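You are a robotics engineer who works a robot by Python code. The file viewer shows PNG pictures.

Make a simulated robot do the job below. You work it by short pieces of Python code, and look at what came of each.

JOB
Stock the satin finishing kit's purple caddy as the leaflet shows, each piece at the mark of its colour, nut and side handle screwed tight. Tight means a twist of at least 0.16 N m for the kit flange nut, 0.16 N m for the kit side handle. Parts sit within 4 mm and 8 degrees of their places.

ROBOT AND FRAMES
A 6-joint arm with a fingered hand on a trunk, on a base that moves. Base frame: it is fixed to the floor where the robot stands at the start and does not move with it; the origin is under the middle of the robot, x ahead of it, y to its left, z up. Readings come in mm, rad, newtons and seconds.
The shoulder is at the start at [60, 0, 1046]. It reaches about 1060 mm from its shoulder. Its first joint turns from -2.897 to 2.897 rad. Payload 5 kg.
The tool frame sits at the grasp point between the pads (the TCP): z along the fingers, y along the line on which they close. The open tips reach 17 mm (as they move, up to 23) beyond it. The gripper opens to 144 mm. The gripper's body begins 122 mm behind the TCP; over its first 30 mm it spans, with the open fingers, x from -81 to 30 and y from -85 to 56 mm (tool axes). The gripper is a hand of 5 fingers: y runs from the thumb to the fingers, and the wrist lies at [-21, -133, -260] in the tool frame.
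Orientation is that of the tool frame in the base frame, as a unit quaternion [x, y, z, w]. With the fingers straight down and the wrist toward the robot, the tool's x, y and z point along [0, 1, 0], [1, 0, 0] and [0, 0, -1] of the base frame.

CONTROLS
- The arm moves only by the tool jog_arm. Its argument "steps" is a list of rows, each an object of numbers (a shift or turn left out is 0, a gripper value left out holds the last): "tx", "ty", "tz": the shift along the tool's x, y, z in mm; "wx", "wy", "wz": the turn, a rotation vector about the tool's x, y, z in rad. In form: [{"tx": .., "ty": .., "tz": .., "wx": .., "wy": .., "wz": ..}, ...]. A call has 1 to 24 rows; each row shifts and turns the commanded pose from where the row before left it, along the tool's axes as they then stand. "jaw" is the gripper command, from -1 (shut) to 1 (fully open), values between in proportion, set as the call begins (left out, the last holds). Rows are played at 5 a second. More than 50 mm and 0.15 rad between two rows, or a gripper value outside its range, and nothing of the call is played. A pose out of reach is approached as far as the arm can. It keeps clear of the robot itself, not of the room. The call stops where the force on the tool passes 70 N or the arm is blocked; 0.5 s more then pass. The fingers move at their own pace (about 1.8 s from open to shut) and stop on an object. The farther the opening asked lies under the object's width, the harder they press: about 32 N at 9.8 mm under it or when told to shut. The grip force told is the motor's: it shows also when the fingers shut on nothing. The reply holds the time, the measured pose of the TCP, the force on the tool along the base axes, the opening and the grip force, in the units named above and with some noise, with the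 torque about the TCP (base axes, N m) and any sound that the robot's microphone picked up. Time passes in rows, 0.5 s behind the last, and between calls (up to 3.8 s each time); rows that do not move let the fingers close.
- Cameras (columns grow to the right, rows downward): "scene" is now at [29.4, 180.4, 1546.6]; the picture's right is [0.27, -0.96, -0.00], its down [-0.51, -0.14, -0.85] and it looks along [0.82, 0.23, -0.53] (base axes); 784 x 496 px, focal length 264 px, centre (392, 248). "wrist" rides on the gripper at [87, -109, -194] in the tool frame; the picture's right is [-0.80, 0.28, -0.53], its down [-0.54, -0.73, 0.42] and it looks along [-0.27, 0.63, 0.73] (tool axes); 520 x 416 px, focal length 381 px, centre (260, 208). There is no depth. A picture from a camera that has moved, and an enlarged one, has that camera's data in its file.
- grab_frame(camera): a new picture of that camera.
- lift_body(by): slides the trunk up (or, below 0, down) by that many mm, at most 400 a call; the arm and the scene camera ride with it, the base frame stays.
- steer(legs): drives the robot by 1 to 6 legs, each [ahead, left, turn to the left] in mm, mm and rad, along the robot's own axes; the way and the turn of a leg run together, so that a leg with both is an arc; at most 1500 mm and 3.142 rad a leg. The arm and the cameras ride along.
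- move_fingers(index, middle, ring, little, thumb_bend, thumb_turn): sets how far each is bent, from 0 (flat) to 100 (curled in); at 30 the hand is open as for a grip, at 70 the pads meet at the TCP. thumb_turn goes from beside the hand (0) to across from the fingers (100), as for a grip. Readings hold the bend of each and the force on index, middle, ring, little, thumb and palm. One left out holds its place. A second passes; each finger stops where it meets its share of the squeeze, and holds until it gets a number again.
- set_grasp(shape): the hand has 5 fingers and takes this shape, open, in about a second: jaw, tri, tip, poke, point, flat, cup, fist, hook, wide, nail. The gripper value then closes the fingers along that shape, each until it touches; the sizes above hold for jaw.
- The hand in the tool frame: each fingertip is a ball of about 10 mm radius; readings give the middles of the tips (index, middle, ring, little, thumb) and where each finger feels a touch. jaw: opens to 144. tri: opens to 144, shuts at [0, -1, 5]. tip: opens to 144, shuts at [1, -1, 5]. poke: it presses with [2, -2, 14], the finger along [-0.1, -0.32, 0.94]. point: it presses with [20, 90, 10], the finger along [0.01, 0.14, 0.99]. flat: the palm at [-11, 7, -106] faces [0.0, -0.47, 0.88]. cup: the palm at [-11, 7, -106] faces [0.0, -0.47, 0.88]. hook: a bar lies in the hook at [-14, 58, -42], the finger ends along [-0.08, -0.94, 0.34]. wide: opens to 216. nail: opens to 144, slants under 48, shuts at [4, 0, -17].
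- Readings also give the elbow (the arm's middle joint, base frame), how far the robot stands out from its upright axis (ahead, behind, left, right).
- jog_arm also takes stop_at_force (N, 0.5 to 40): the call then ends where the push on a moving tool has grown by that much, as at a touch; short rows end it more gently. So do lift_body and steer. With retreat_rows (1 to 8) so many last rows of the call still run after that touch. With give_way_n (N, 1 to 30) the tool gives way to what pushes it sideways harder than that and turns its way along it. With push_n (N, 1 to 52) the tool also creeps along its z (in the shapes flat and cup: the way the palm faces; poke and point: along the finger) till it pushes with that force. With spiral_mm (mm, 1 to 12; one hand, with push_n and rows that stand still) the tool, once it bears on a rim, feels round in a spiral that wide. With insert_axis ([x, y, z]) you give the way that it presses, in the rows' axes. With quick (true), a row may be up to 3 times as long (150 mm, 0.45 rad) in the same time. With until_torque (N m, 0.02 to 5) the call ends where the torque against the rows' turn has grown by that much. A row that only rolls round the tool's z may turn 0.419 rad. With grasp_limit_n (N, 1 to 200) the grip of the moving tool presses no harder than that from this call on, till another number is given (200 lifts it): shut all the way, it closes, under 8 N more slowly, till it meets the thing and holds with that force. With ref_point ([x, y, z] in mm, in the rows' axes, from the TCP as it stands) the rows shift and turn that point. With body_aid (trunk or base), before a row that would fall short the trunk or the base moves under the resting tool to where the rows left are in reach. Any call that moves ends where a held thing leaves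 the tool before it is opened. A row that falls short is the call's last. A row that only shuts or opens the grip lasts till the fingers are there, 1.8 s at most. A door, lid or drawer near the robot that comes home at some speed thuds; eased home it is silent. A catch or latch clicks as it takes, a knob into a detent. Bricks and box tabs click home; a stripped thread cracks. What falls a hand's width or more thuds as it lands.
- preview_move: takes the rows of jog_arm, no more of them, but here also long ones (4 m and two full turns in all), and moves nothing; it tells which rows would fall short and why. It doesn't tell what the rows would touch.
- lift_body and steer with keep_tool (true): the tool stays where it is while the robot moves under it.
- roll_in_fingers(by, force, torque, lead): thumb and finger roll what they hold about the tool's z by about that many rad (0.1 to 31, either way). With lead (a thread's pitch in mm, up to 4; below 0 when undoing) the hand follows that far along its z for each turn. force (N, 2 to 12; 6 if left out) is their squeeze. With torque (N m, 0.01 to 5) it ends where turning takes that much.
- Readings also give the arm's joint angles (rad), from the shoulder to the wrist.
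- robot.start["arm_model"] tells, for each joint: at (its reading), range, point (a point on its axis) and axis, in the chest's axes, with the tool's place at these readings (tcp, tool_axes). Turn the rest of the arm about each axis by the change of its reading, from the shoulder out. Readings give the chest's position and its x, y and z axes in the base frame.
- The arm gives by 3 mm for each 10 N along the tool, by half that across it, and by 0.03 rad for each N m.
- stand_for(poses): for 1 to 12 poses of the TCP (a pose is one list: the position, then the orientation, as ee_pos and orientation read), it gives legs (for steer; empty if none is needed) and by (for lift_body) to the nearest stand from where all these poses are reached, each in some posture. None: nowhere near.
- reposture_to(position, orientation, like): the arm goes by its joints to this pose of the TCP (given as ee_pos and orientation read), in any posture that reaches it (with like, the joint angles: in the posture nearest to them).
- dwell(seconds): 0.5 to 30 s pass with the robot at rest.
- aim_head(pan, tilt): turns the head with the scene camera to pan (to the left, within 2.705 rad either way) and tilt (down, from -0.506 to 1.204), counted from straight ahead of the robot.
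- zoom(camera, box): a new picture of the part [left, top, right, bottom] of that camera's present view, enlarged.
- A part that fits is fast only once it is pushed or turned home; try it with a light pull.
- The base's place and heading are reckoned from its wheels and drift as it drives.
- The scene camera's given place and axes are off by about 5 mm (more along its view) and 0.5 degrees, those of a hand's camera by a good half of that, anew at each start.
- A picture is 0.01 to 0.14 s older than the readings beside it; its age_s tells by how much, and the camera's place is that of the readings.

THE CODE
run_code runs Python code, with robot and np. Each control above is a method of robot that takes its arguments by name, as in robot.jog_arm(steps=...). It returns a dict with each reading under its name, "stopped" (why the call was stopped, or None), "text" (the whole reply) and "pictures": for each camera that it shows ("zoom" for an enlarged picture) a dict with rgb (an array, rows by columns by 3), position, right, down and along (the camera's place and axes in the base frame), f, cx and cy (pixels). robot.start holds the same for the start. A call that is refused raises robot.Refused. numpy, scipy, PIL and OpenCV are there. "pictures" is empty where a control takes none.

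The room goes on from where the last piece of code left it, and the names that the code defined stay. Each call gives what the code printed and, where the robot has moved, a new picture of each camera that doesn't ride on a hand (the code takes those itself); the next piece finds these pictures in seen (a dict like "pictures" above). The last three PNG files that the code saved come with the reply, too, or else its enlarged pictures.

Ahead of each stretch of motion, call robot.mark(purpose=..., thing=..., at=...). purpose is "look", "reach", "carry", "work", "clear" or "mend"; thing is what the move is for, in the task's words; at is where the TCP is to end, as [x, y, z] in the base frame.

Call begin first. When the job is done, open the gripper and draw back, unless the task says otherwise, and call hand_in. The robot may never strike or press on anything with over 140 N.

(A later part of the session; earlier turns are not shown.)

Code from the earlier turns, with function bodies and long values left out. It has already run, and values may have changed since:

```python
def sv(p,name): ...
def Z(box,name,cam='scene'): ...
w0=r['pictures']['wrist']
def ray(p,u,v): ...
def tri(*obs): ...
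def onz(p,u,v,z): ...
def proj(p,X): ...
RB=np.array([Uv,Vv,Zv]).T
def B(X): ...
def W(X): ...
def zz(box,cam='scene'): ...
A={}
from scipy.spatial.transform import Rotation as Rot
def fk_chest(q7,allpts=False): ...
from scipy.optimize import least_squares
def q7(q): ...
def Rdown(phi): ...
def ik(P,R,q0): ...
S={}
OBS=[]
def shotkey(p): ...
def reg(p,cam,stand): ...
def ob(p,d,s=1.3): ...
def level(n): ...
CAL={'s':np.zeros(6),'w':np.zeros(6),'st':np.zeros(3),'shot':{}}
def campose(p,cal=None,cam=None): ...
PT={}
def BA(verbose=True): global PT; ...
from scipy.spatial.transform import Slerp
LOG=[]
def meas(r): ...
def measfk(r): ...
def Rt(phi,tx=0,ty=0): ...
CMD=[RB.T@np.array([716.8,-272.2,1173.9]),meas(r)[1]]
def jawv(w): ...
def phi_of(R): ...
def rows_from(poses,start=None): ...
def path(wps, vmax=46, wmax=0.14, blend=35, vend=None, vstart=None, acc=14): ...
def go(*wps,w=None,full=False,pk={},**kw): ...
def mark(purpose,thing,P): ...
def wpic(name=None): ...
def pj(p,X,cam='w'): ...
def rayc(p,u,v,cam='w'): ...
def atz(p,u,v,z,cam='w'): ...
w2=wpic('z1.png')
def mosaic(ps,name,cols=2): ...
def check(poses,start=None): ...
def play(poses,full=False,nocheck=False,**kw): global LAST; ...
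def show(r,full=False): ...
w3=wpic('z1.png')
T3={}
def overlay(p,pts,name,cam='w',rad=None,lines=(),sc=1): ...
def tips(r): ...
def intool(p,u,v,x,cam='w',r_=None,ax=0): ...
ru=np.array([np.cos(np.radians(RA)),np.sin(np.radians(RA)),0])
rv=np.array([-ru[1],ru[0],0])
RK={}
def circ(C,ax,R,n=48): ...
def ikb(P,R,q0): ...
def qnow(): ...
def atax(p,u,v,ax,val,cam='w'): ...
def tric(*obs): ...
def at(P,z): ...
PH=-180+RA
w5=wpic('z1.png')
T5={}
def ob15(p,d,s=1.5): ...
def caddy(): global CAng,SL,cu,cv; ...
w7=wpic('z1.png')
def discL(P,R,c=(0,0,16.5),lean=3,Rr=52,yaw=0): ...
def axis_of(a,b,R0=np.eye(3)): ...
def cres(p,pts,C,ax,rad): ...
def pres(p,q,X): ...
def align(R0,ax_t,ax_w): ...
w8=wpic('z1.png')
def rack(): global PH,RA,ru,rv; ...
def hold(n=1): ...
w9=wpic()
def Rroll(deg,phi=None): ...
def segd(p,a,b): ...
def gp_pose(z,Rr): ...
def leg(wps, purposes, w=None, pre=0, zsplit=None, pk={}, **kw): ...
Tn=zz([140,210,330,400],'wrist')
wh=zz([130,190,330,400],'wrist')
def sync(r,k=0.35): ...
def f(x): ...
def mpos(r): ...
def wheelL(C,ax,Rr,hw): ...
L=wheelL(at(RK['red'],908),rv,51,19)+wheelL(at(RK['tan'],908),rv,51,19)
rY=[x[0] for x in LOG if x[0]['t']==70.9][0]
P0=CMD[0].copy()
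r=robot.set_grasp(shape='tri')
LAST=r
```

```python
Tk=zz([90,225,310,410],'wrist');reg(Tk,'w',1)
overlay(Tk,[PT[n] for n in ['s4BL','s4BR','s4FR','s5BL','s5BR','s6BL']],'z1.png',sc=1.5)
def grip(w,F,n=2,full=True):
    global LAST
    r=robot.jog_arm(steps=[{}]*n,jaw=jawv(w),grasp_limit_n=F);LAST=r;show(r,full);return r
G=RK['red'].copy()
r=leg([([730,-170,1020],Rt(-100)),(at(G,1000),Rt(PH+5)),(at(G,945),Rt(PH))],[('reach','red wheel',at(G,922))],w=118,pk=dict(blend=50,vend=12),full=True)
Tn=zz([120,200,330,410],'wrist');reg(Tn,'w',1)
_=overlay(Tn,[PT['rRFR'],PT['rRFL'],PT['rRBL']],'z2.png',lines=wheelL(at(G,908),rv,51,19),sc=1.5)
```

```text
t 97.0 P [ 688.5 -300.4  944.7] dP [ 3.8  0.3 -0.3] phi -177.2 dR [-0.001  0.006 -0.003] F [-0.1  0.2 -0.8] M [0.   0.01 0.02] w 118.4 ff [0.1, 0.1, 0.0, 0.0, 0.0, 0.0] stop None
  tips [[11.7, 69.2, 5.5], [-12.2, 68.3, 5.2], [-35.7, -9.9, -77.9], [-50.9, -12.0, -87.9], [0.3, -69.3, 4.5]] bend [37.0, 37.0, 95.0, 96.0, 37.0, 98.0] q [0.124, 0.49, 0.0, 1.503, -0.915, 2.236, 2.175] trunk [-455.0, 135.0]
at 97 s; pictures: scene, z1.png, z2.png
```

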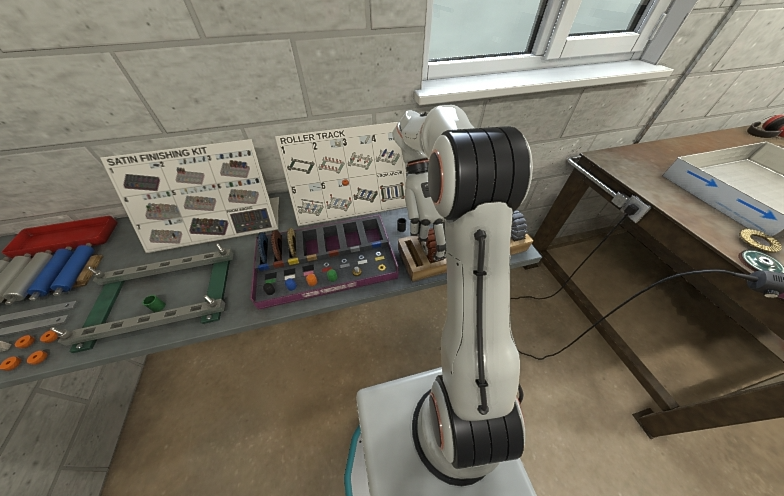

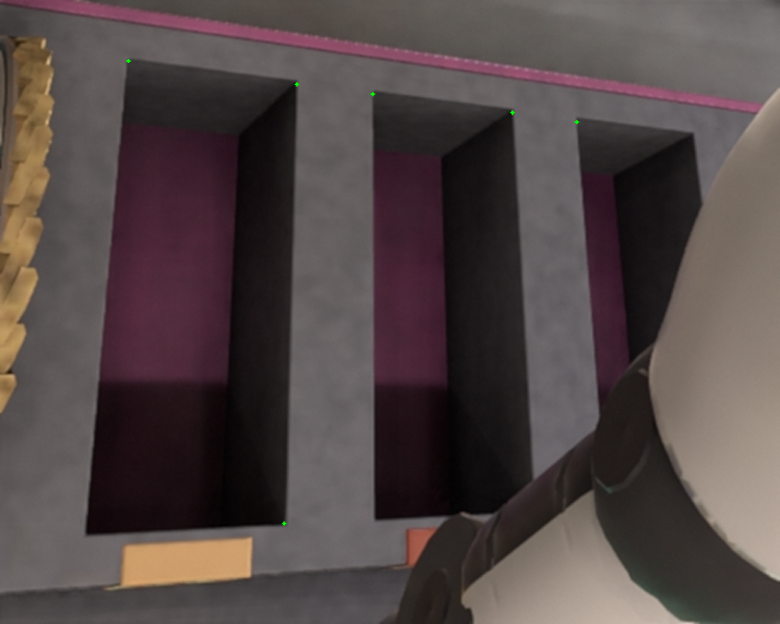

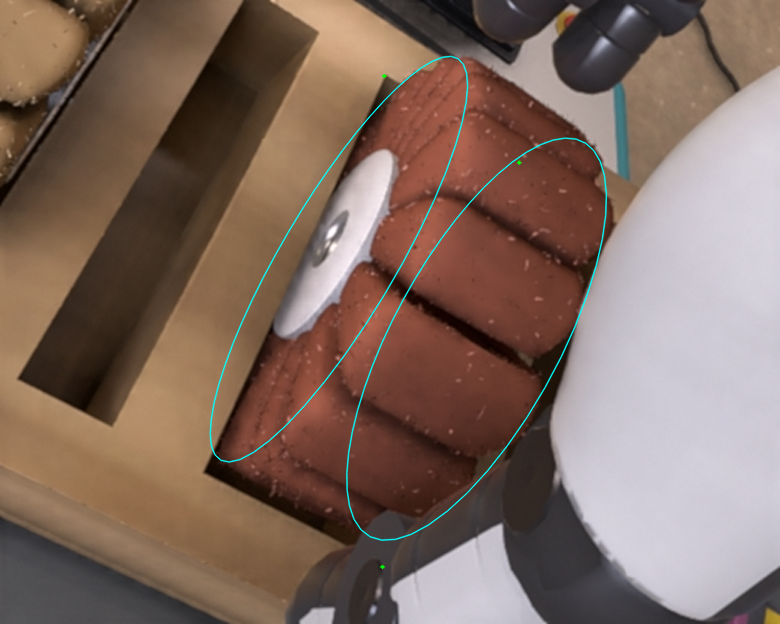

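```python
ob15(Tk,dict(s4BL=(127,60),s4BR=(298,83),s4FR=(286,524),s4FL=(85,535),s5BL=(373,92),s5BR=(514,111),s5FL=(375,520),s6BL=(578,120),s6BR=(695,134)))
OBS[:]=[o for o in OBS if o[1] not in('s4FL','s5FL')]
def sync(r,k=0.6,kr=0.25):
    P,R=meas(r);CMD[0]=CMD[0]+k*(P-CMD[0]);CMD[1]=CMD[1]@Rot.from_rotvec(kr*Rot.from_matrix(CMD[1].T@R).as_rotvec()).as_matrix()
def play(poses,full=False,nocheck=False,**kw):
    global LAST
    if not nocheck:
        t=check(poses)
        if 'every row' not in t: raise RuntimeError(t)
    nch=int(np.ceil(len(poses)/24));per=int(np.ceil(len(poses)/nch))
    for i in range(0,len(poses),per):
        ch=poses[i:i+per];st=(CMD[0].copy(),CMD[1].copy());r=robot.jog_arm(steps=rows_from(ch),**kw);CMD[:]=ch[-1];LAST=r;LOG.append((r,CMD[0].copy(),CMD[1].copy()));show(r,full)
        bad=r['stopped'] or 'out of reach' in r['text']
        if r['stopped'] and "row's line" in r['stopped'] and 'push_n' not in kw:
            P=meas(r)[0];pl=[st]+list(ch);best=None
            for a,b in zip(pl[:-1],pl[1:]):
                d=b[0]-a[0];t=np.clip((P-a[0])@d/max(d@d,1e-9),0,1);e=np.linalg.norm(a[0]+t*d-P)
                if best is None or e<best[0]: best=(e,a[0]+t*d,Slerp([0,1],Rot.from_matrix([a[1],b[1]]))(t).as_matrix())
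            CMD[:]=best[1:]
        elif bad or 'push_n' in kw or 'give_way_n' in kw: CMD[:]=meas(r)
        if bad: break
    return r
def show(r,full=False):
    P,R=meas(r);e=Rot.from_matrix(CMD[1].T@R).as_rotvec()
    print('t',r['t'],'P',P.round(1),'dP',(P-CMD[0]).round(1),'phi %.1f'%phi_of(R),'dR',e.round(3),'F',B(r['force']),'M',(RB.T@r['moment']).round(2),'w',r['grip_width'],'ff',r['finger forces'],'stop',r['stopped'])
    ex=[l for l in r['text'].split('\n') if l.split(':')[0] not in robot.start and not l.startswith('joints allow') and not (r['stopped'] and l.startswith(r['stopped'][:20]))]
    if ex: print('  ',ex)
    if full: print('  tips',r['fingertips'],'bend',r['bend'],'q',r['joint angles'],'trunk',r['trunk travel left (down, up)'][1])
sync(r,0.6)
r=go((at(G,922),Rt(PH)),stop_at_force=6,pk=dict(vmax=20,wmax=.06));assert not r['stopped'];sync(r,.3)
r=grip(86,16);assert r['finger forces'][4]>5
Pg,Rg=CMD[0].copy(),CMD[1].copy();wg=zz([130,190,330,400],'wrist');rg=r
T=SL[5].copy()
r=leg([(at(G,1040),Rt(PH)),([740,-190,1050],Rt(-110)),(at(T,1035),Rt(CAng-3)),(at(T,985),Rt(CAng))],[('carry','red wheel',at(T,923))],pk=dict(blend=40),full=True)
wh=zz([130,190,330,400],'wrist');reg(wh,'w',1);sh=Z([265,185,375,290],'z3.png');reg(sh,'s',1)
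P,R=meas(r);L=wheelL(P+R@[0,0,14],R[:,0],51,19)+[circ(P+R@[20,0,14],R[:,0],22)]
overlay(sh,[],'z3.png','s',lines=L[:2])
P,R=meas(rg);overlay(wg,[],'z1.png',lines=wheelL(P+R@[0,0,14],R[:,0],51,19)+[circ(P+R@[20,0,14],R[:,0],22)],sc=1.5)
_=overlay(wh,[PT[n] for n in ['s4BL','s4BR','s4FR','s5BL']],'z2.png',lines=L,sc=1.5)
```

```text
t 98.3 P [ 683.5 -298.6  922.6] dP [-1.2  2.1  0.6] phi -177.2 dR [-0.001 -0.002 -0.003] F [ 0.1  0.2 -0.4] M [0.02 0.04 0.  ] w 118.4 ff [0.1, 0.0, 0.1, 0.0, 0.0, 0.1] stop None
t 99.8 P [ 683.8 -299.3  924.2] dP [-0.5  0.8  2. ] phi -177.1 dR [ 0.004 -0.004 -0.004] F [0.4 0.4 0.5] M [ 0.01 -0.05  0.  ] w 101.4 ff [7.7, 6.8, 0.0, 0.1, 14.9, 0.0] stop None
   ['mean force: [0.51, 0.24, 0.52]', 'touch: [[11.6, 51.7, 6.8], [-12.1, 52.2, 6.4], -, -, [0.3, -53.9, 7.0]]']
  tips [[11.8, 58.5, 6.8], [-12.1, 59.9, 5.4], [-35.3, -9.0, -88.0], [-51.5, -9.7, -96.8], [-0.7, -61.0, 5.2]] bend [43.0, 43.0, 100.0, 100.0, 42.0, 99.0] q [0.126, 0.501, 0.0, 1.543, -0.857, 2.15, 2.225] trunk 135.0
t 103.8 P [ 748.1 -166.6 1049.8] dP [-0.8 -1.4  1.8] phi -95.5 dR [-0.     0.002  0.002] F [-0.3  0.7 -2.1] M [0.02 0.   0.02] w 95.6 ff [6.2, 6.5, 0.1, 0.0, 13.0, 0.0] stop None
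   ['touch: [[12.3, 48.2, 7.8], [-13.0, 49.2, 8.1], -, -, [0.4, -49.4, 7.0]]']
  tips [[11.9, 56.5, 5.8], [-12.4, 56.6, 6.2], [-35.7, -5.7, -92.8], [-52.2, -7.8, -100.2], [-0.3, -57.8, 5.0]] bend [44.0, 44.0, 100.0, 100.0, 43.0, 99.0] q [-0.318, 0.246, 0.0, 1.587, -1.216, 1.939, 1.421] trunk 135.0
t 107.1 P [804.   -6.5 985.9] dP [-1.2  2.1  0.9] phi 0.0 dR [ 0.003 -0.002  0.001] F [-1.1 -0.1 -2.3] M [ 0.02 -0.01  0.03] w 95.5 ff [6.2, 6.5, 0.1, 0.0, 13.0, 0.0] stop None
   ['touch: [[11.2, 49.7, 7.9], [-12.8, 49.4, 8.2], -, -, [-0.7, -50.3, 7.3]]']
  tips [[11.9, 56.5, 5.8], [-12.4, 56.6, 6.2], [-35.7, -5.7, -92.8], [-52.2, -7.8, -100.2], [-0.3, -57.8, 5.0]] bend [44.0, 44.0, 100.0, 100.0, 43.0, 99.0] q [-0.365, 0.12, 0.0, 1.902, -0.578, 0.632, 0.487] trunk 135.0
at 107 s; pictures: scene, z3.png, z1.png, z2.png
```

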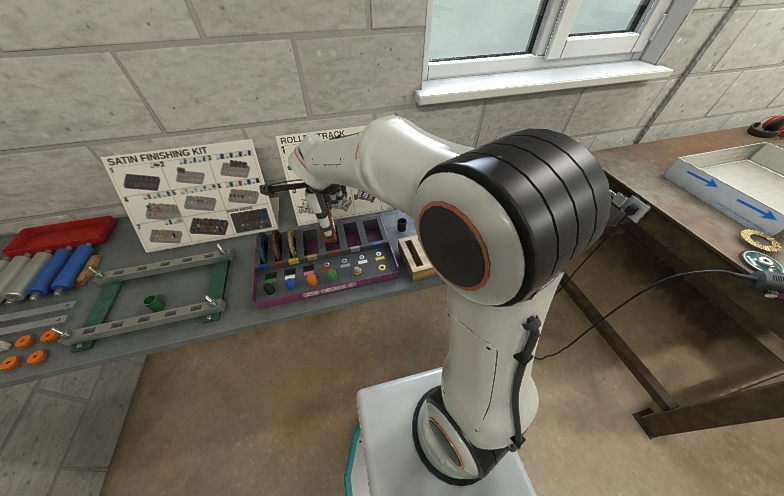

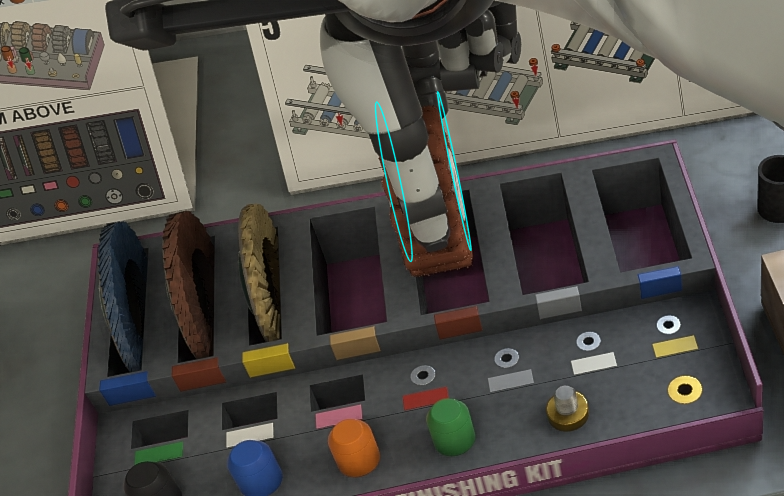

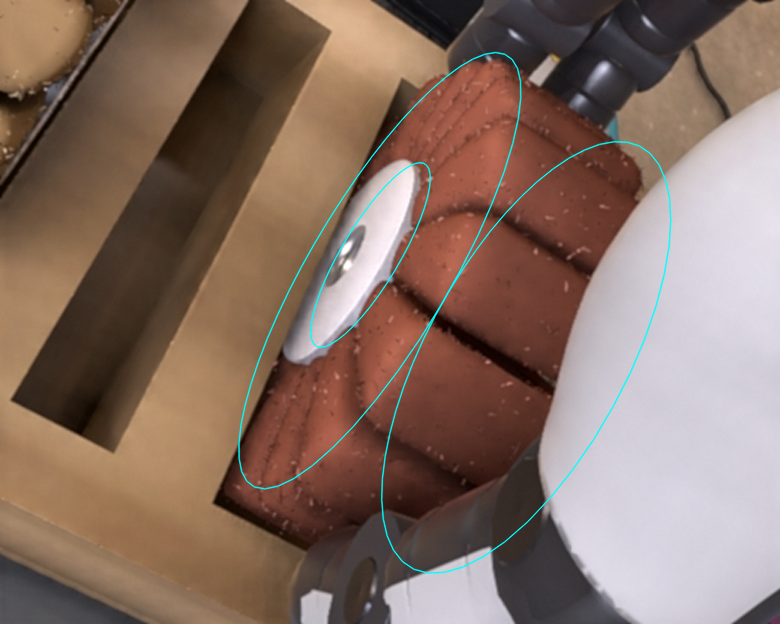

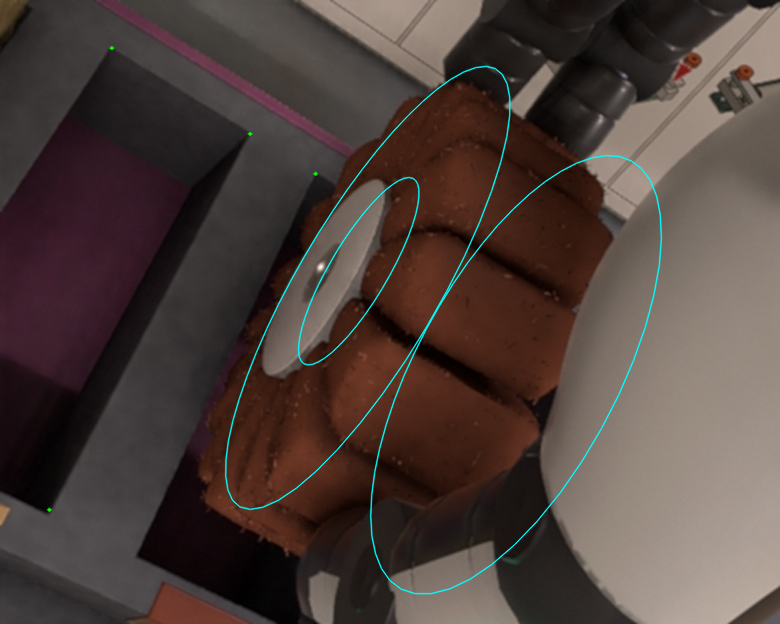

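```python
def rawpose(p):
    R=np.array([p['right'],p['down'],p['along']]).T;u_,_,v_=np.linalg.svd(R);return RB.T@(u_@v_),RB.T@np.array(p['position'],float)
byt={x[0]['t']:x[0] for x in LOG}
pairs=[(w0,robot.start),(w2,byt[4.9]),(w3,byt[8.3]),(w5,byt[12.5]),(w7,byt[23.1]),(w8,byt[26.3]),(w9,byt[34.3]),(Tn,byt[97.0]),(wg,rg),(wh,byt[107.1])]
for p_,r_ in pairs:
    Rc,tc=rawpose(p_);P,R=meas(r_);print((R.T@(tc-P)).round(2),Rot.from_matrix(R.T@Rc).as_rotvec().round(4))
print(robot.grab_frame(camera='wrist')['pictures']['wrist']['position'],wh['position'])
```

```text
[  89.91 -108.35 -193.9 ] [-0.6122  0.802   2.4863]
[  87.85 -108.49 -192.58] [-0.6122  0.7995  2.4826]
[  86.81 -110.93 -193.4 ] [-0.6112  0.8019  2.4824]
[  86.48 -110.35 -193.22] [-0.6143  0.8007  2.4791]
[  89.72 -108.55 -193.54] [-0.6117  0.8014  2.4832]
[  89.31 -106.2  -193.39] [-0.6142  0.7996  2.4813]
[  86.12 -112.7  -192.61] [-0.6122  0.8001  2.4824]
[  85.59 -109.47 -195.07] [-0.6137  0.7996  2.4823]
[  86.5  -112.14 -193.18] [-0.6102  0.8062  2.4833]
[  85.76 -107.04 -194.34] [-0.6091  0.8003  2.483 ]
[ 613.1  342.  1180.4] [ 613.1  342.  1180.4]
at 107 s; pictures: none, as the robot has not moved
```

```python
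MT=np.array([87.2,-109.2,-193.7]);MR=Rot.from_rotvec([-0.6121,0.8011,2.4826]).as_matrix()
def toolof(p):
    Rc,tc=campose(p,cam='w');e=CAL['w'];Rn=Rc@Rot.from_rotvec(e[3:]).as_matrix().T;tn=tc-Rn@e[:3];R=Rn@MR.T;return tn-R@MT,R
def loc(p,d,sc=1.5,cam='w',add=True):
    reg(p,cam,1);k=shotkey(p);sg=np.array([1.4,1.4,1.4,.002,.002,.002]);prev=[(o[0],o[1],o[2],o[3]) for o in OBS if shotkey(o[0])==k and o[1] in PT]
    ob_=[(p,n,u/sc,v/sc) for n,(u,v) in d.items()]+prev
    def f(x):
        CAL['shot'][k]=x*sg
        return np.r_[np.concatenate([(pj(q,PT[n],cam)-[u,v])/1.3 for q,n,u,v in ob_]),x]
    s=least_squares(f,np.zeros(6));e=f(s.x)
    print('loc shift',CAL['shot'][k].round(4),'res',np.abs(e[:-6]).max().round(1))
    if add: ob(p,{n:(u/sc,v/sc) for n,(u,v) in d.items()},1.5)
    if cam=='w':
        P,R=toolof(p);print('tool',P.round(1),'vs CMD',(P-CMD[0]).round(1),Rot.from_matrix(CMD[1].T@R).as_rotvec().round(4));return P,R
def tray(p,u,v):
    P,R=toolof(p);o,d=rayc(p,u,v);return R.T@(o-P),R.T@d
def tpt(p,u,v,ax,val):
    o,d=tray(p,u,v);return (o+d*(val-o[ax])/d[ax]).round(1)
P,R=loc(wh,dict(s4BL=(111,48),s4BR=(251,133),s4FR=(51,514),s5BL=(315,173)))
print('at grasp',tpt(wg,345/1.5,255/1.5,2,922.5-908),tpt(wg,345/1.5,255/1.5,0,20),'now',tpt(wh,320/1.5,272/1.5,0,20),tpt(wh,320/1.5,272/1.5,2,22))
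for dz in (21,):
    L=wheelL(P+R@[0,0,dz],R[:,0],51,19)+[circ(P+R@[20,0,dz],R[:,0],23)]
overlay(sh,[],'z3.png','s',lines=L[:2]);_=overlay(wh,[],'z2.png',lines=L,sc=1.5)
```

```text
loc shift [-0.52   -0.2118  0.9967 -0.0004  0.0003  0.0009] res 1.1
tool [806.5  -7.3 985.3] vs CMD [ 2.1  0.  -0.2] [0.0037 0.0004 0.0008]
at grasp [24.5 -0.8 14.5] [20.   6.8 29.1] now [20.   6.6 41.9] [25.8 -3.3 22. ]
at 107 s; pictures: z3.png, z2.png
```

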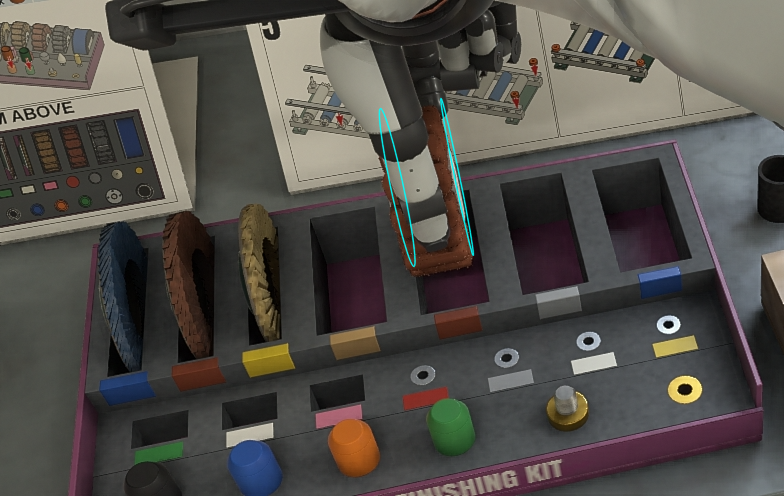

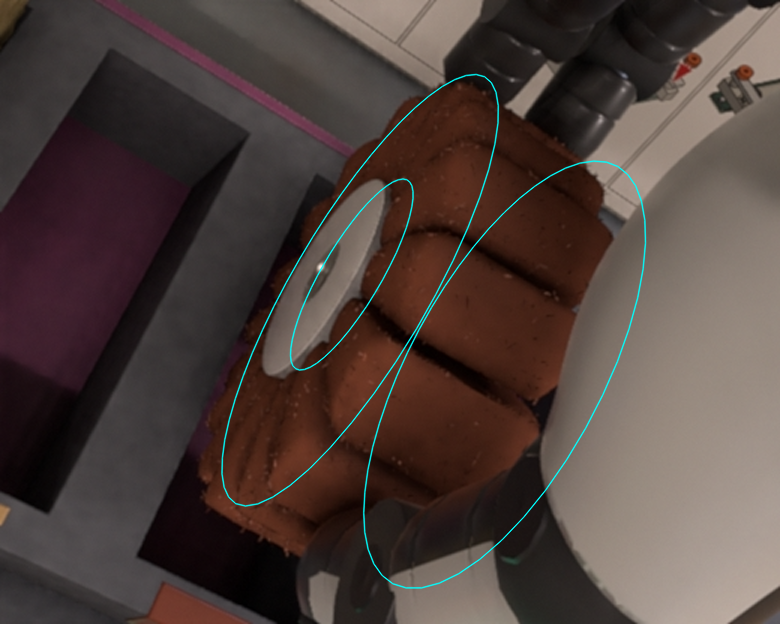

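```python
Pq,Rq=loc(wg,dict(rRFR=(402,79),rBFL=(330,32),rBBL=(116,452)))
print('washer world',atz(wg,345/1.5,255/1.5,908),RK['red'],(atz(wg,345/1.5,255/1.5,908)-RK['red'])@rv)
loc(Tn,dict(rRFR=(386,76),rBFL=(318,34),rBBL=(113,427)));print((atz(Tn,330/1.5,238/1.5,908)-RK['red'])@rv, tric((Tn,330/1.5,238/1.5),(wg,345/1.5,255/1.5),(S['wa'],118,268)))
print('left washer',(tric((S['rack'],176,288),(T3['b'],472,139),(A['rack'],153,256))[0]-RK['red'])@rv)
loc(sh,dict(s4BL=(309,219),s4BR=(375,208),s4FR=(387,323),s6BL=(500,184),s6BR=(563,174),s6FR=(588,282),s7BL=(593,171),s7BR=(660,159),s7FR=(693,259),hY=(668,324),hW=(588,341),hG=(506,357),hR=(422,375),hH=(685,389)),1,'s')
L=wheelL(P+R@[3,0,27],R[:,0],51,19)+[circ(P+R@[24,0,27],R[:,0],23)]
overlay(sh,[],'z3.png','s',lines=L[:2],sc=1.5);_=overlay(wh,[],'z2.png',lines=L,sc=1.5)
```

```text
loc shift [ 1.1807  0.0464 -0.15   -0.0001  0.0008  0.0002] res 0.7
tool [ 685.8 -297.9  924.6] vs CMD [-118.6 -290.6  -60.9] [0.0051 0.0018 3.0925]
washer world [ 686.8 -321.7  908. ] [ 684.67939656 -300.72926411  897.78319193] -21.046517455421267
loc shift [-0.3167 -0.0605 -0.6434  0.0002 -0.0003 -0.    ] res 0.4
tool [ 689.3 -298.9  946.4] vs CMD [-115.1 -291.6  -39.1] [-0.0058  0.0007  3.0935]
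-21.076846078346797 (array([ 685.7, -321.4,  907.5]), [0.7, 0.7, 0.3])
left washer 19.653564580944305
loc shift [ 0.0962  0.0111  0.6752  0.0001  0.     -0.    ] res 1.2
at 107 s; pictures: z3.png, z2.png
```

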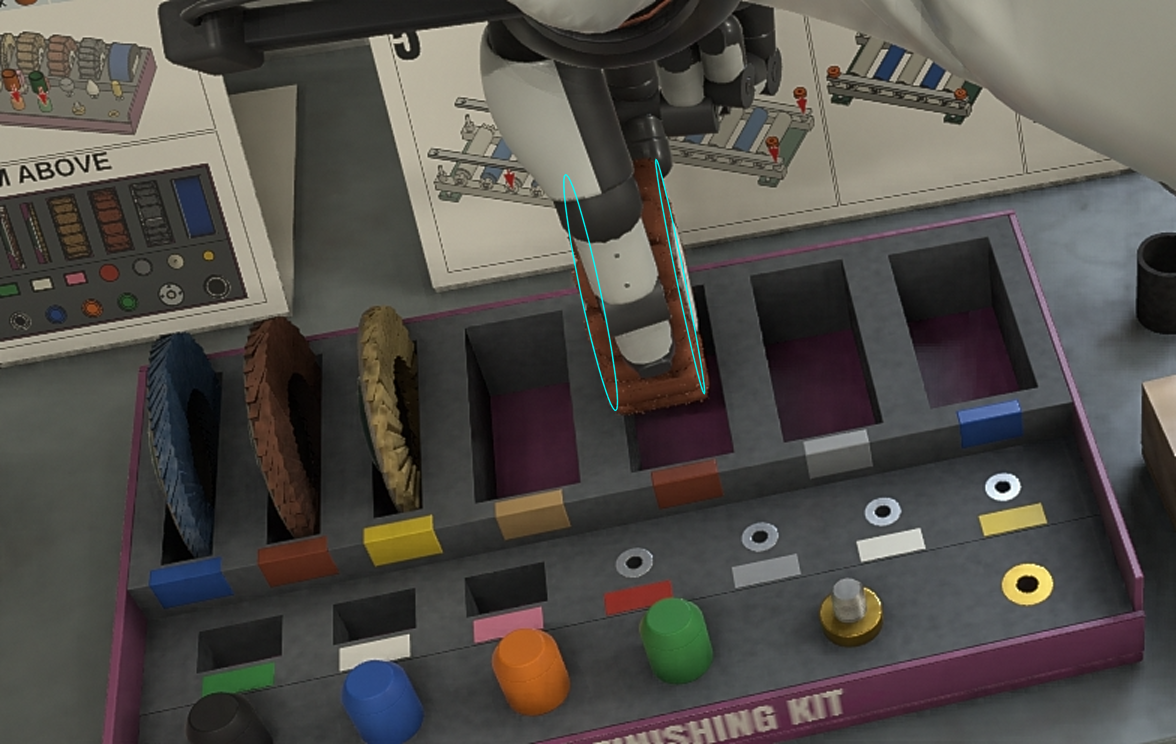

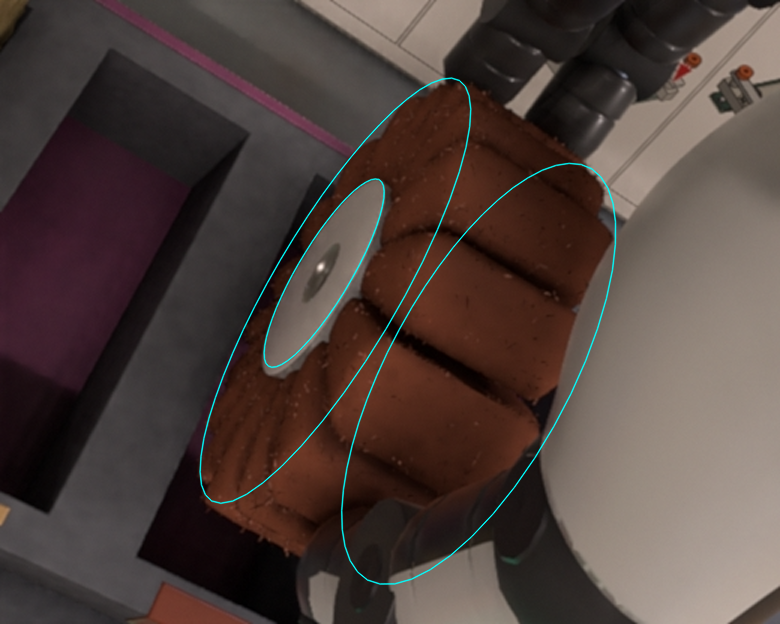

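```python
CMD[0]=P.copy()
def lower(Pp,Rp,h,over=4,F=5,**kw):
    return go((Pp+[0,0,h],Rp),(Pp+[0,0,-over],Rp),stop_at_force=F,full=True,pk=dict(vmax=20,wmax=.06,blend=4),**kw)
Rp=Rt(CAng);Pp=at(SL[5],908.5)-Rp@[3.3,-.5,27];print(Pp)
r=lower(Pp,Rp,48)
wi=zz([130,190,360,400],'wrist');sv(wi,'z1.png');s8=Z([265,185,375,290],'z2.png')
```

```text
[805.61804654 -11.8430682  935.5       ]
t 110.1 P [804.5 -13.1 936.3] dP [-1.2 -1.2  4.8] phi -0.1 dR [ 0.002 -0.001  0.003] F [ 0.5 -0.5  0.8] M [ 0.02 -0.01 -0.02] w 92.9 ff [7.2, 6.6, 0.0, 0.0, 13.9, 0.1] stop stopped in row 4: the force on the tool changed by as much as was asked; the commanded pose now lies on the row's line, as far along as the tool got
   ['touch: [[12.0, 49.5, 7.7], [-12.8, 48.8, 7.3], -, -, [-0.1, -49.7, 5.9]]']
  tips [[11.9, 56.5, 5.8], [-11.8, 56.2, 4.8], [-35.7, -5.7, -92.8], [-52.2, -7.8, -100.2], [0.6, -57.9, 3.8]] bend [44.0, 44.0, 100.0, 100.0, 44.0, 99.0] q [-0.356, 0.171, 0.0, 1.974, -0.635, 0.497, 0.625] trunk 135.0
at 110 s; pictures: scene, z1.png, z2.png
```

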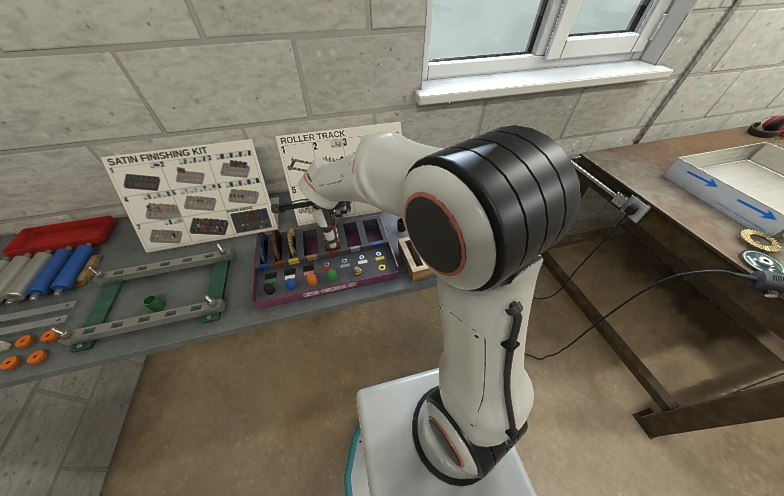

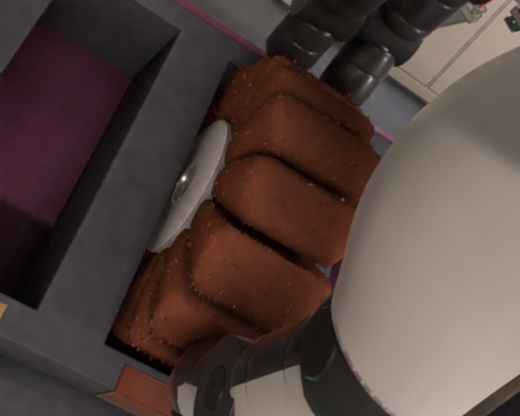

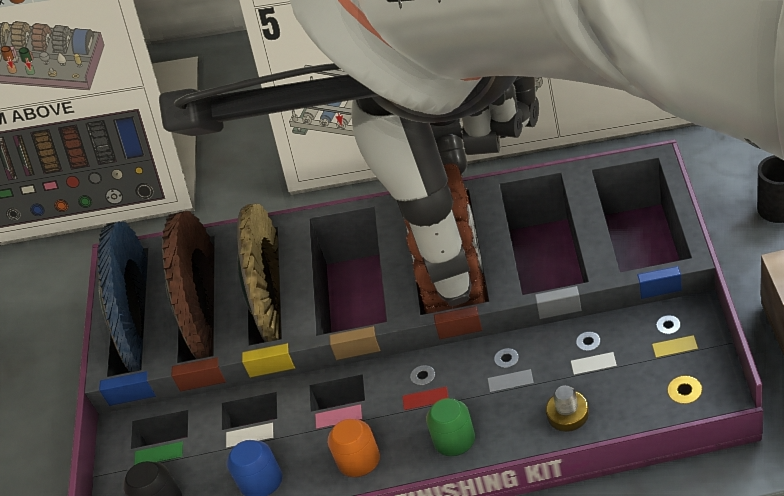

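```python
def to_rack(prev,name,key,via):
    global Tn,G
    G=RK[key].copy();P0=CMD[0].copy()
    r=leg([(at(P0,995),Rt(0)),via,(at(G,1005),Rt(PH+5)),(at(G,945),Rt(PH))],[('clear',prev,at(P0,995)),('reach',name,at(G,919))],w=118,pre=2,zsplit=985,pk=dict(blend=50,vend=12))
    Tn=zz([60,170,330,410],'wrist');reg(Tn,'w',1)
    return r
r=to_rack('red wheel','tan wheel','tan',([750,-200,1025],Rt(-85)))
pts=['rTFR','rTFL','rTBL','rRollFL','rRollFR','rBBL']
_=overlay(Tn,[PT[n] for n in pts],'z2.png',lines=wheelL(at(G,908),rv,51,19),sc=1.5);print({n:(pj(Tn,PT[n])*1.5).round() for n in pts})
s8=Z([250,195,390,300],'z3.png')
```

```text
t 113.3 P [798.7 -29.8 999.1] dP [-2.1 -1.7  1.5] phi -7.3 dR [ 0.002 -0.001 -0.002] F [-0.5 -0.2  0.1] M [ 0.    0.03 -0.02] w 118.8 ff [0.0, 0.0, 0.0, 0.1, 0.0, 0.0] stop None
t 118.8 P [ 688.3 -408.7  945.8] dP [-1.5  0.1  0.8] phi -177.5 dR [0.003 0.001 0.002] F [ 0.9 -0.3 -1.1] M [-0.01  0.01  0.  ] w 118.8 ff [0.0, 0.0, 0.0, 0.0, 0.1, 0.1] stop None
{'rTFR': array([459., 155.]), 'rTFL': array([577., 230.]), 'rTBL': array([459., 591.]), 'rRollFL': array([396., 124.]), 'rRollFR': array([246.,  30.]), 'rBBL': array([594., 657.])}
at 119 s; pictures: scene, z2.png, z3.png
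```

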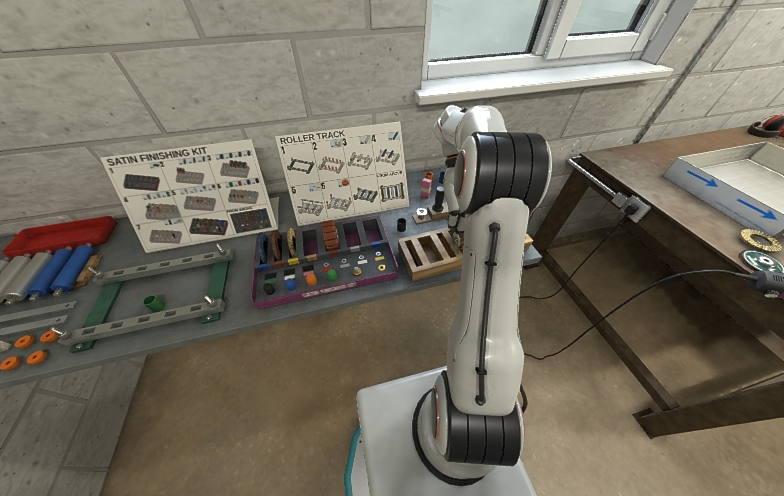

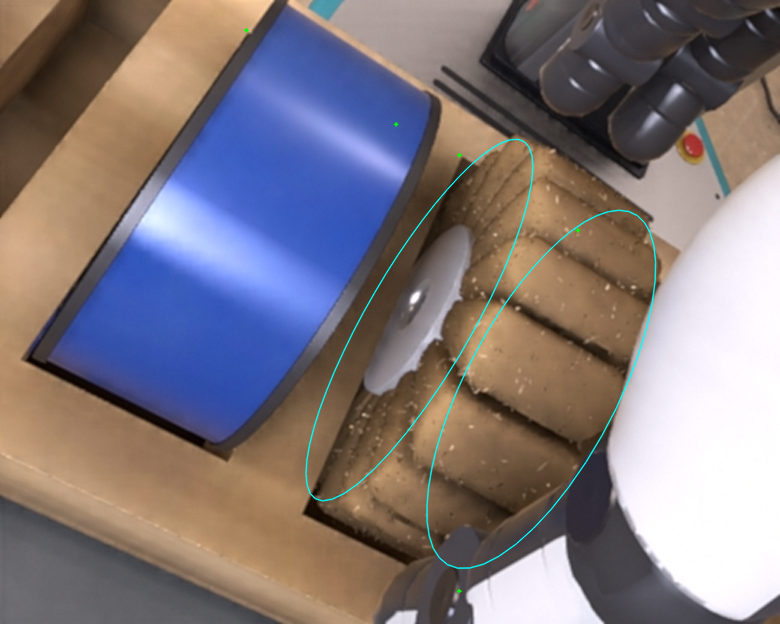

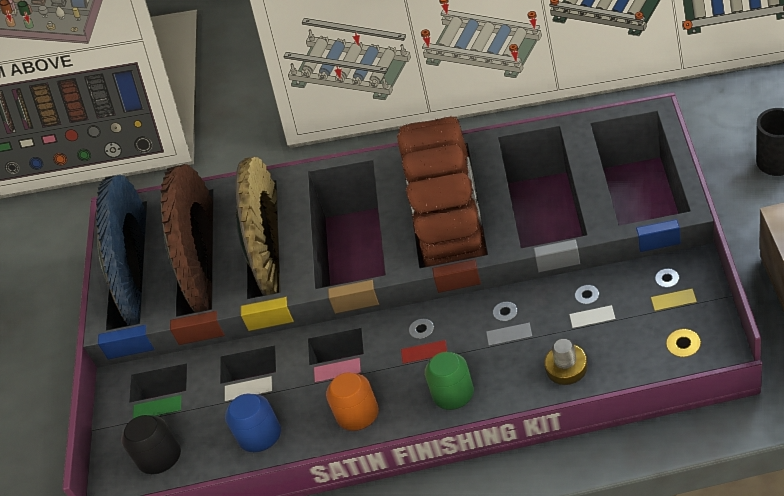

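```python
Lr=np.linalg.norm(PT['rTBL']-PT['rTFL']);print(Lr)
XP={'rTBR':PT['rTFR']+ru*Lr,'rRollBR':PT['rRollFR']+ru*102.3,'rRollBL':PT['rRollFL']+ru*102.3,'rGBL':PT['rGFL']+ru*Lr,'rGBR':PT['rGFR']+ru*Lr,'rYBL':PT['rYFL']+ru*104,'rYBR':PT['rYFR']+ru*104}
PT.update(XP)
P,R=loc(Tn,dict(rTFR=(461,157),rTBR=(303,513),rRollBR=(22,359),rRollBL=(229,461)),add=False);CMD[0]=P.copy()
wz=atz(Tn,414/1.5,302/1.5,908);print('washer',(wz-G)@rv,(wz-G)@ru)
def pick_wheel(G,name,T,z=918.5,F=16,wg_=86,hov=992):
    global wg,wh,sh,r
    r=go((at(G,z),Rt(PH)),stop_at_force=6,pk=dict(vmax=20,wmax=.06));assert not r['stopped']
    r=grip(wg_,F);assert r['finger forces'][4]>5
    wg=zz([130,190,330,400],'wrist')
    mid=(G+T)/2
    r=leg([(at(G,1045),Rt(PH)),([745,mid[1]-30,1058],Rt(-105)),(at(T,1050),Rt(CAng-3)),(at(T,hov),Rt(CAng))],[('carry',name,at(T,925))],pk=dict(blend=40,vstart=4,acc=10),full=True)
    wh=zz([100,170,330,400],'wrist');reg(wh,'w',1);sh=zz([265,185,395,295]);reg(sh,'s',1)
G=G+rv*((wz-G)@rv+20.4)
pick_wheel(G,'tan wheel',SL[4])
P,R=toolof(wh);L=wheelL(P+R@[0,0,14],R[:,0],51,19)+[circ(P+R@[20.5,0,14],R[:,0],23)]
overlay(sh,[],'z3.png','s',lines=L[:2],sc=1.5)
pts=['s3BL','s3BR','s3FR','s3FL','s4BL','s2BR','s2FR'];_=overlay(wh,[PT[n] for n in pts],'z2.png',lines=L,sc=1.5);print({n:(pj(wh,PT[n])*1.5).round() for n in pts})
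```

```text
108.17138668878508
loc shift [-0.9698 -0.4972 -0.358   0.0002 -0.0002  0.0005] res 0.8
tool [ 690.1 -408.6  946. ] vs CMD [1.2 0.2 0.5] [0.0009 0.0008 0.0027]
washer -21.038461324136808 -0.5393875308630249
t 120.4 P [ 688.5 -411.1  917.8] dP [-1.3 -1.6 -0.7] phi -177.3 dR [ 0.001  0.002 -0.   ] F [ 0.3 -0.3 -0.4] M [-0.02  0.01 -0.01] w 118.8 ff [0.1, 0.0, 0.1, 0.0, 0.0, 0.0] stop None
t 121.9 P [ 688.7 -410.6  917.9] dP [-1.1 -1.2 -0.6] phi -177.5 dR [ 0.003 -0.002  0.002] F [-0.  -0.3 -0.7] M [0.01 0.01 0.  ] w 99.9 ff [7.6, 7.6, 0.1, 0.0, 15.5, 0.0] stop None
   ['mean force: [-0.03, 0.03, -0.03]', 'touch: [[13.6, 51.8, 5.3], [-12.2, 51.9, 6.1], -, -, [-0.1, -53.1, 4.0]]']
  tips [[12.2, 58.7, 6.0], [-12.9, 59.1, 4.8], [-35.2, -8.7, -87.7], [-52.3, -8.7, -97.5], [-0.1, -62.1, 4.5]] bend [43.0, 43.0, 100.0, 100.0, 42.0, 99.0] q [0.305, 0.586, 0.0, 1.422, -0.969, 2.162, 2.059] trunk 135.0
t 126.1 P [ 750. -179. 1056.] dP [-1.8 -2.9 -1.1] phi -93.6 dR [0.    0.    0.005] F [-0.1  0.2 -1.3] M [-0.   -0.01  0.  ] w 99.9 ff [7.9, 7.4, 0.1, 0.0, 15.2, 0.0] stop None
   ['touch: [[12.9, 51.7, 5.8], [-11.2, 51.6, 6.9], -, -, [-0.4, -53.5, 3.9]]']
  tips [[12.2, 58.7, 6.0], [-12.9, 59.1, 4.8], [-35.8, -6.3, -93.1], [-52.5, -7.9, -99.4], [0.3, -61.9, 5.6]] bend [43.0, 43.0, 100.0, 100.0, 42.0, 99.0] q [-0.295, 0.225, 0.0, 1.595, -1.216, 1.911, 1.382] trunk 135.0
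t 129.4 P [802.5  55.5 994. ] dP [-2.4 -1.9  2. ] phi 0.2 dR [ 0.003  0.001 -0.002] F [ 0.5 -0.5 -1.4] M [ 0.01  0.01 -0.03] w 99.9 ff [7.7, 7.4, 0.0, 0.0, 15.1, 0.1] stop None
   ['touch: [[12.2, 51.7, 6.2], [-13.2, 51.8, 5.2], -, -, [0.2, -52.8, 3.9]]']
  tips [[12.2, 58.7, 6.0], [-12.9, 59.1, 4.8], [-35.8, -6.3, -93.1], [-52.5, -7.9, -99.4], [0.3, -61.9, 5.6]] bend [43.0, 43.0, 100.0, 100.0, 42.0, 99.0] q [-0.487, 0.176, 0.0, 1.819, -0.677, 0.714, 0.618] trunk 135.0
{'s3BL': array([234., 149.]), 's3BR': array([292., 184.]), 's3FR': array([113., 507.]), 's3FL': array([ 40., 469.]), 's4BL': array([353., 214.]), 's2BR': array([173., 105.]), 's2FR': array([-51., 437.])}
at 129 s; pictures: scene, z3.png, z2.png
```

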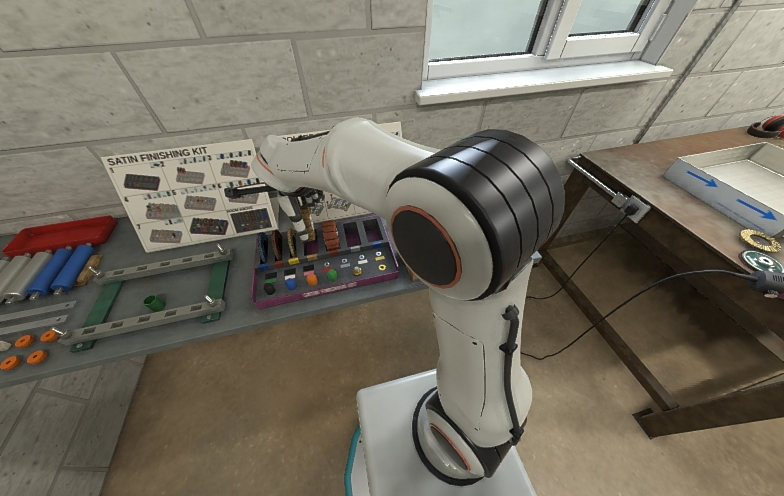

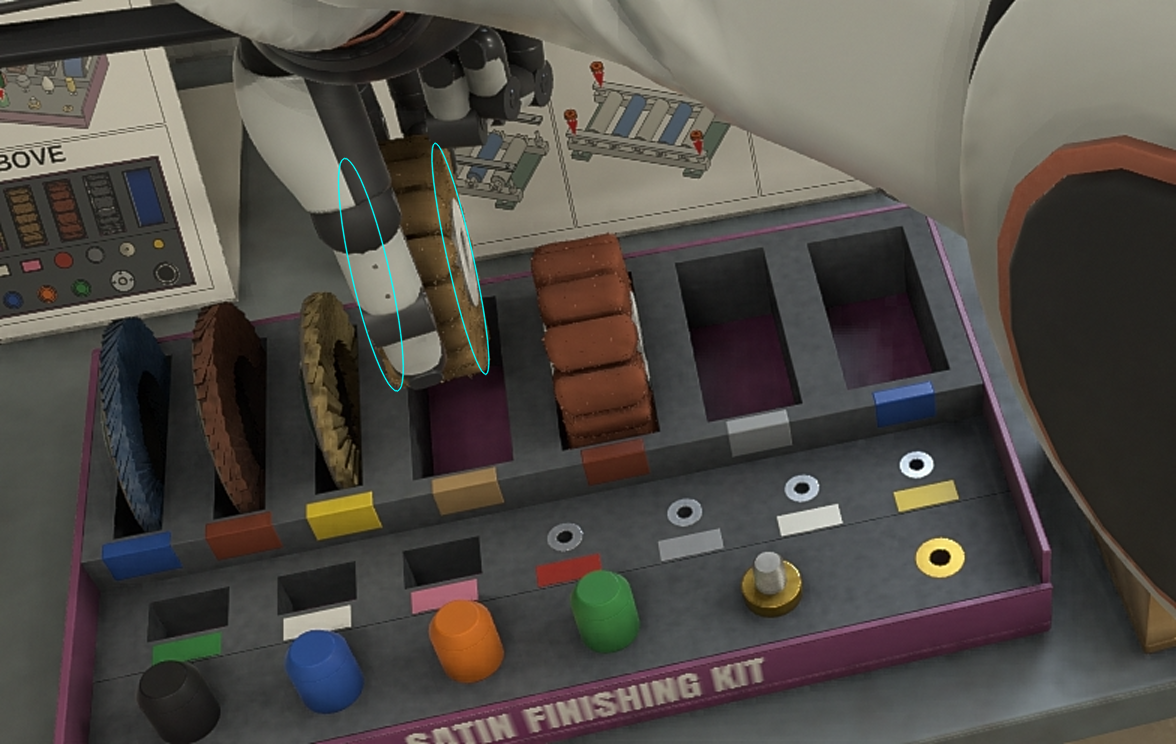

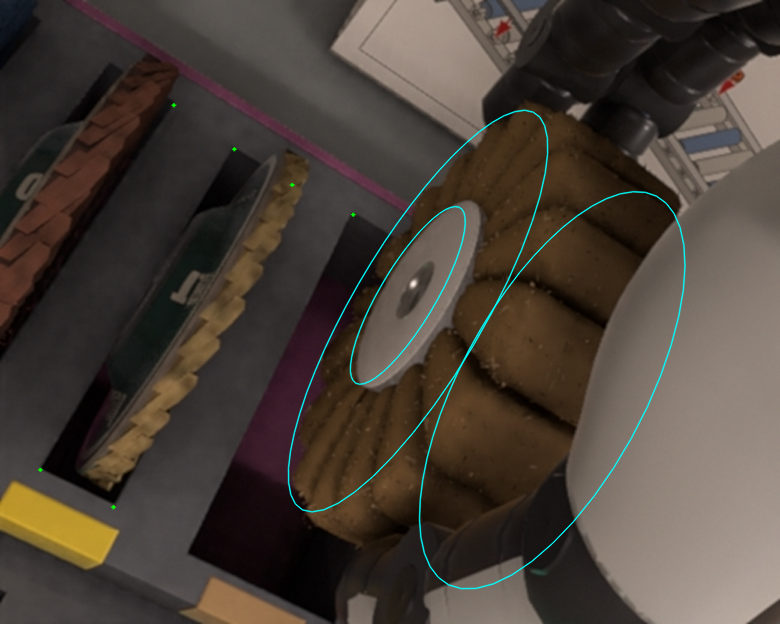

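```python
P,R=loc(wh,dict(s3BL=(233,149),s3FR=(115,505),s3FL=(41,468),s4BL=(353,212)));CMD[0]=P.copy()
wt=tpt(wh,416/1.5,290/1.5,2,10.5);print('washer in tool',wt, 's4FL',atz(wh,188/1.5,552/1.5,902.4))
Rp=Rt(CAng);Pp=at(SL[4],908.5)-Rp@[wt[0]-20.4,wt[1]*.5,10.5];print(Pp)
r=go((at(Pp,972),Rp),(at(Pp,922),Rp),stop_at_force=5,full=True,pk=dict(vmax=20,wmax=.06,blend=4))
assert meas(r)[0][2]<927
r=to_rack('tan wheel','blue foil roll','roll',([750,-200,1025],Rt(-80)))
pts=['rRollFR','rRollBR','rYFL','rYFR','rYBL','rYBR','rGFL','rGBL']
_=overlay(Tn,[PT[n] for n in pts],'z2.png',lines=wheelL(at(G,906),rv,49.5,23),sc=1.5);print({n:(pj(Tn,PT[n])*1.5).round() for n in pts})
s8=Z([250,195,390,300],'z3.png')
```

```text
loc shift [-0.0546  0.1644 -0.4479 -0.0003  0.0002  0.0005] res 0.7
tool [804.1  57.1 992.5] vs CMD [ 0.6  0.9 -0.7] [ 0.0012  0.0002 -0.0014]
washer in tool [19.6 -0.2 10.5] s4FL [750.4  79.5 902.4]
[805.03227559  58.16665442 919.        ]
t 132.6 P [803.9  55.9 923.3] dP [-1.2 -2.3  1.3] phi 0.1 dR [-0.002  0.001 -0.   ] F [ 0.3 -0.3  0.6] M [-0.04 -0.09  0.01] w 100.9 ff [6.9, 9.7, 0.1, 0.1, 15.0, 0.1] stop None
   ['touch: [[12.3, 52.5, 5.9], [-12.8, 52.8, 7.1], -, -, [1.4, -53.7, 4.4]]']
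  tips [[12.3, 58.2, 6.3], [-12.9, 59.1, 4.8], [-35.4, -5.8, -92.6], [-52.5, -7.9, -99.4], [1.4, -62.3, 5.8]] bend [42.0, 43.0, 100.0, 100.0, 42.0, 99.0] q [-0.487, 0.257, 0.0, 1.897, -0.784, 0.555, 0.834] trunk 135.0
t 134.9 P [799.9  41.  998.2] dP [-1.6 -0.6  1.3] phi -5.4 dR [-0.002  0.007  0.005] F [-0.9  0.1  0.3] M [0.02 0.03 0.03] w 119.3 ff [0.0, 0.1, 0.1, 0.0, 0.1, 0.2] stop None
t 140.8 P [ 692.7 -476.6  945.5] dP [-0.2  0.6  0.5] phi -177.2 dR [ 0.002 -0.004 -0.003] F [-0.5 -1.   0.2] M [0.03 0.09 0.  ] w 119.3 ff [0.0, 0.0, 0.1, 0.1, 0.0, 0.0] stop None
{'rRollFR': array([453., 152.]), 'rRollBR': array([296., 486.]), 'rYFL': array([393., 112.]), 'rYFR': array([332.,  73.]), 'rYBL': array([212., 450.]), 'rYBR': array([128., 409.]), 'rGFL': array([271.,  26.]), 'rGBL': array([ 33., 370.])}
at 141 s; pictures: scene, z2.png, z3.png
```

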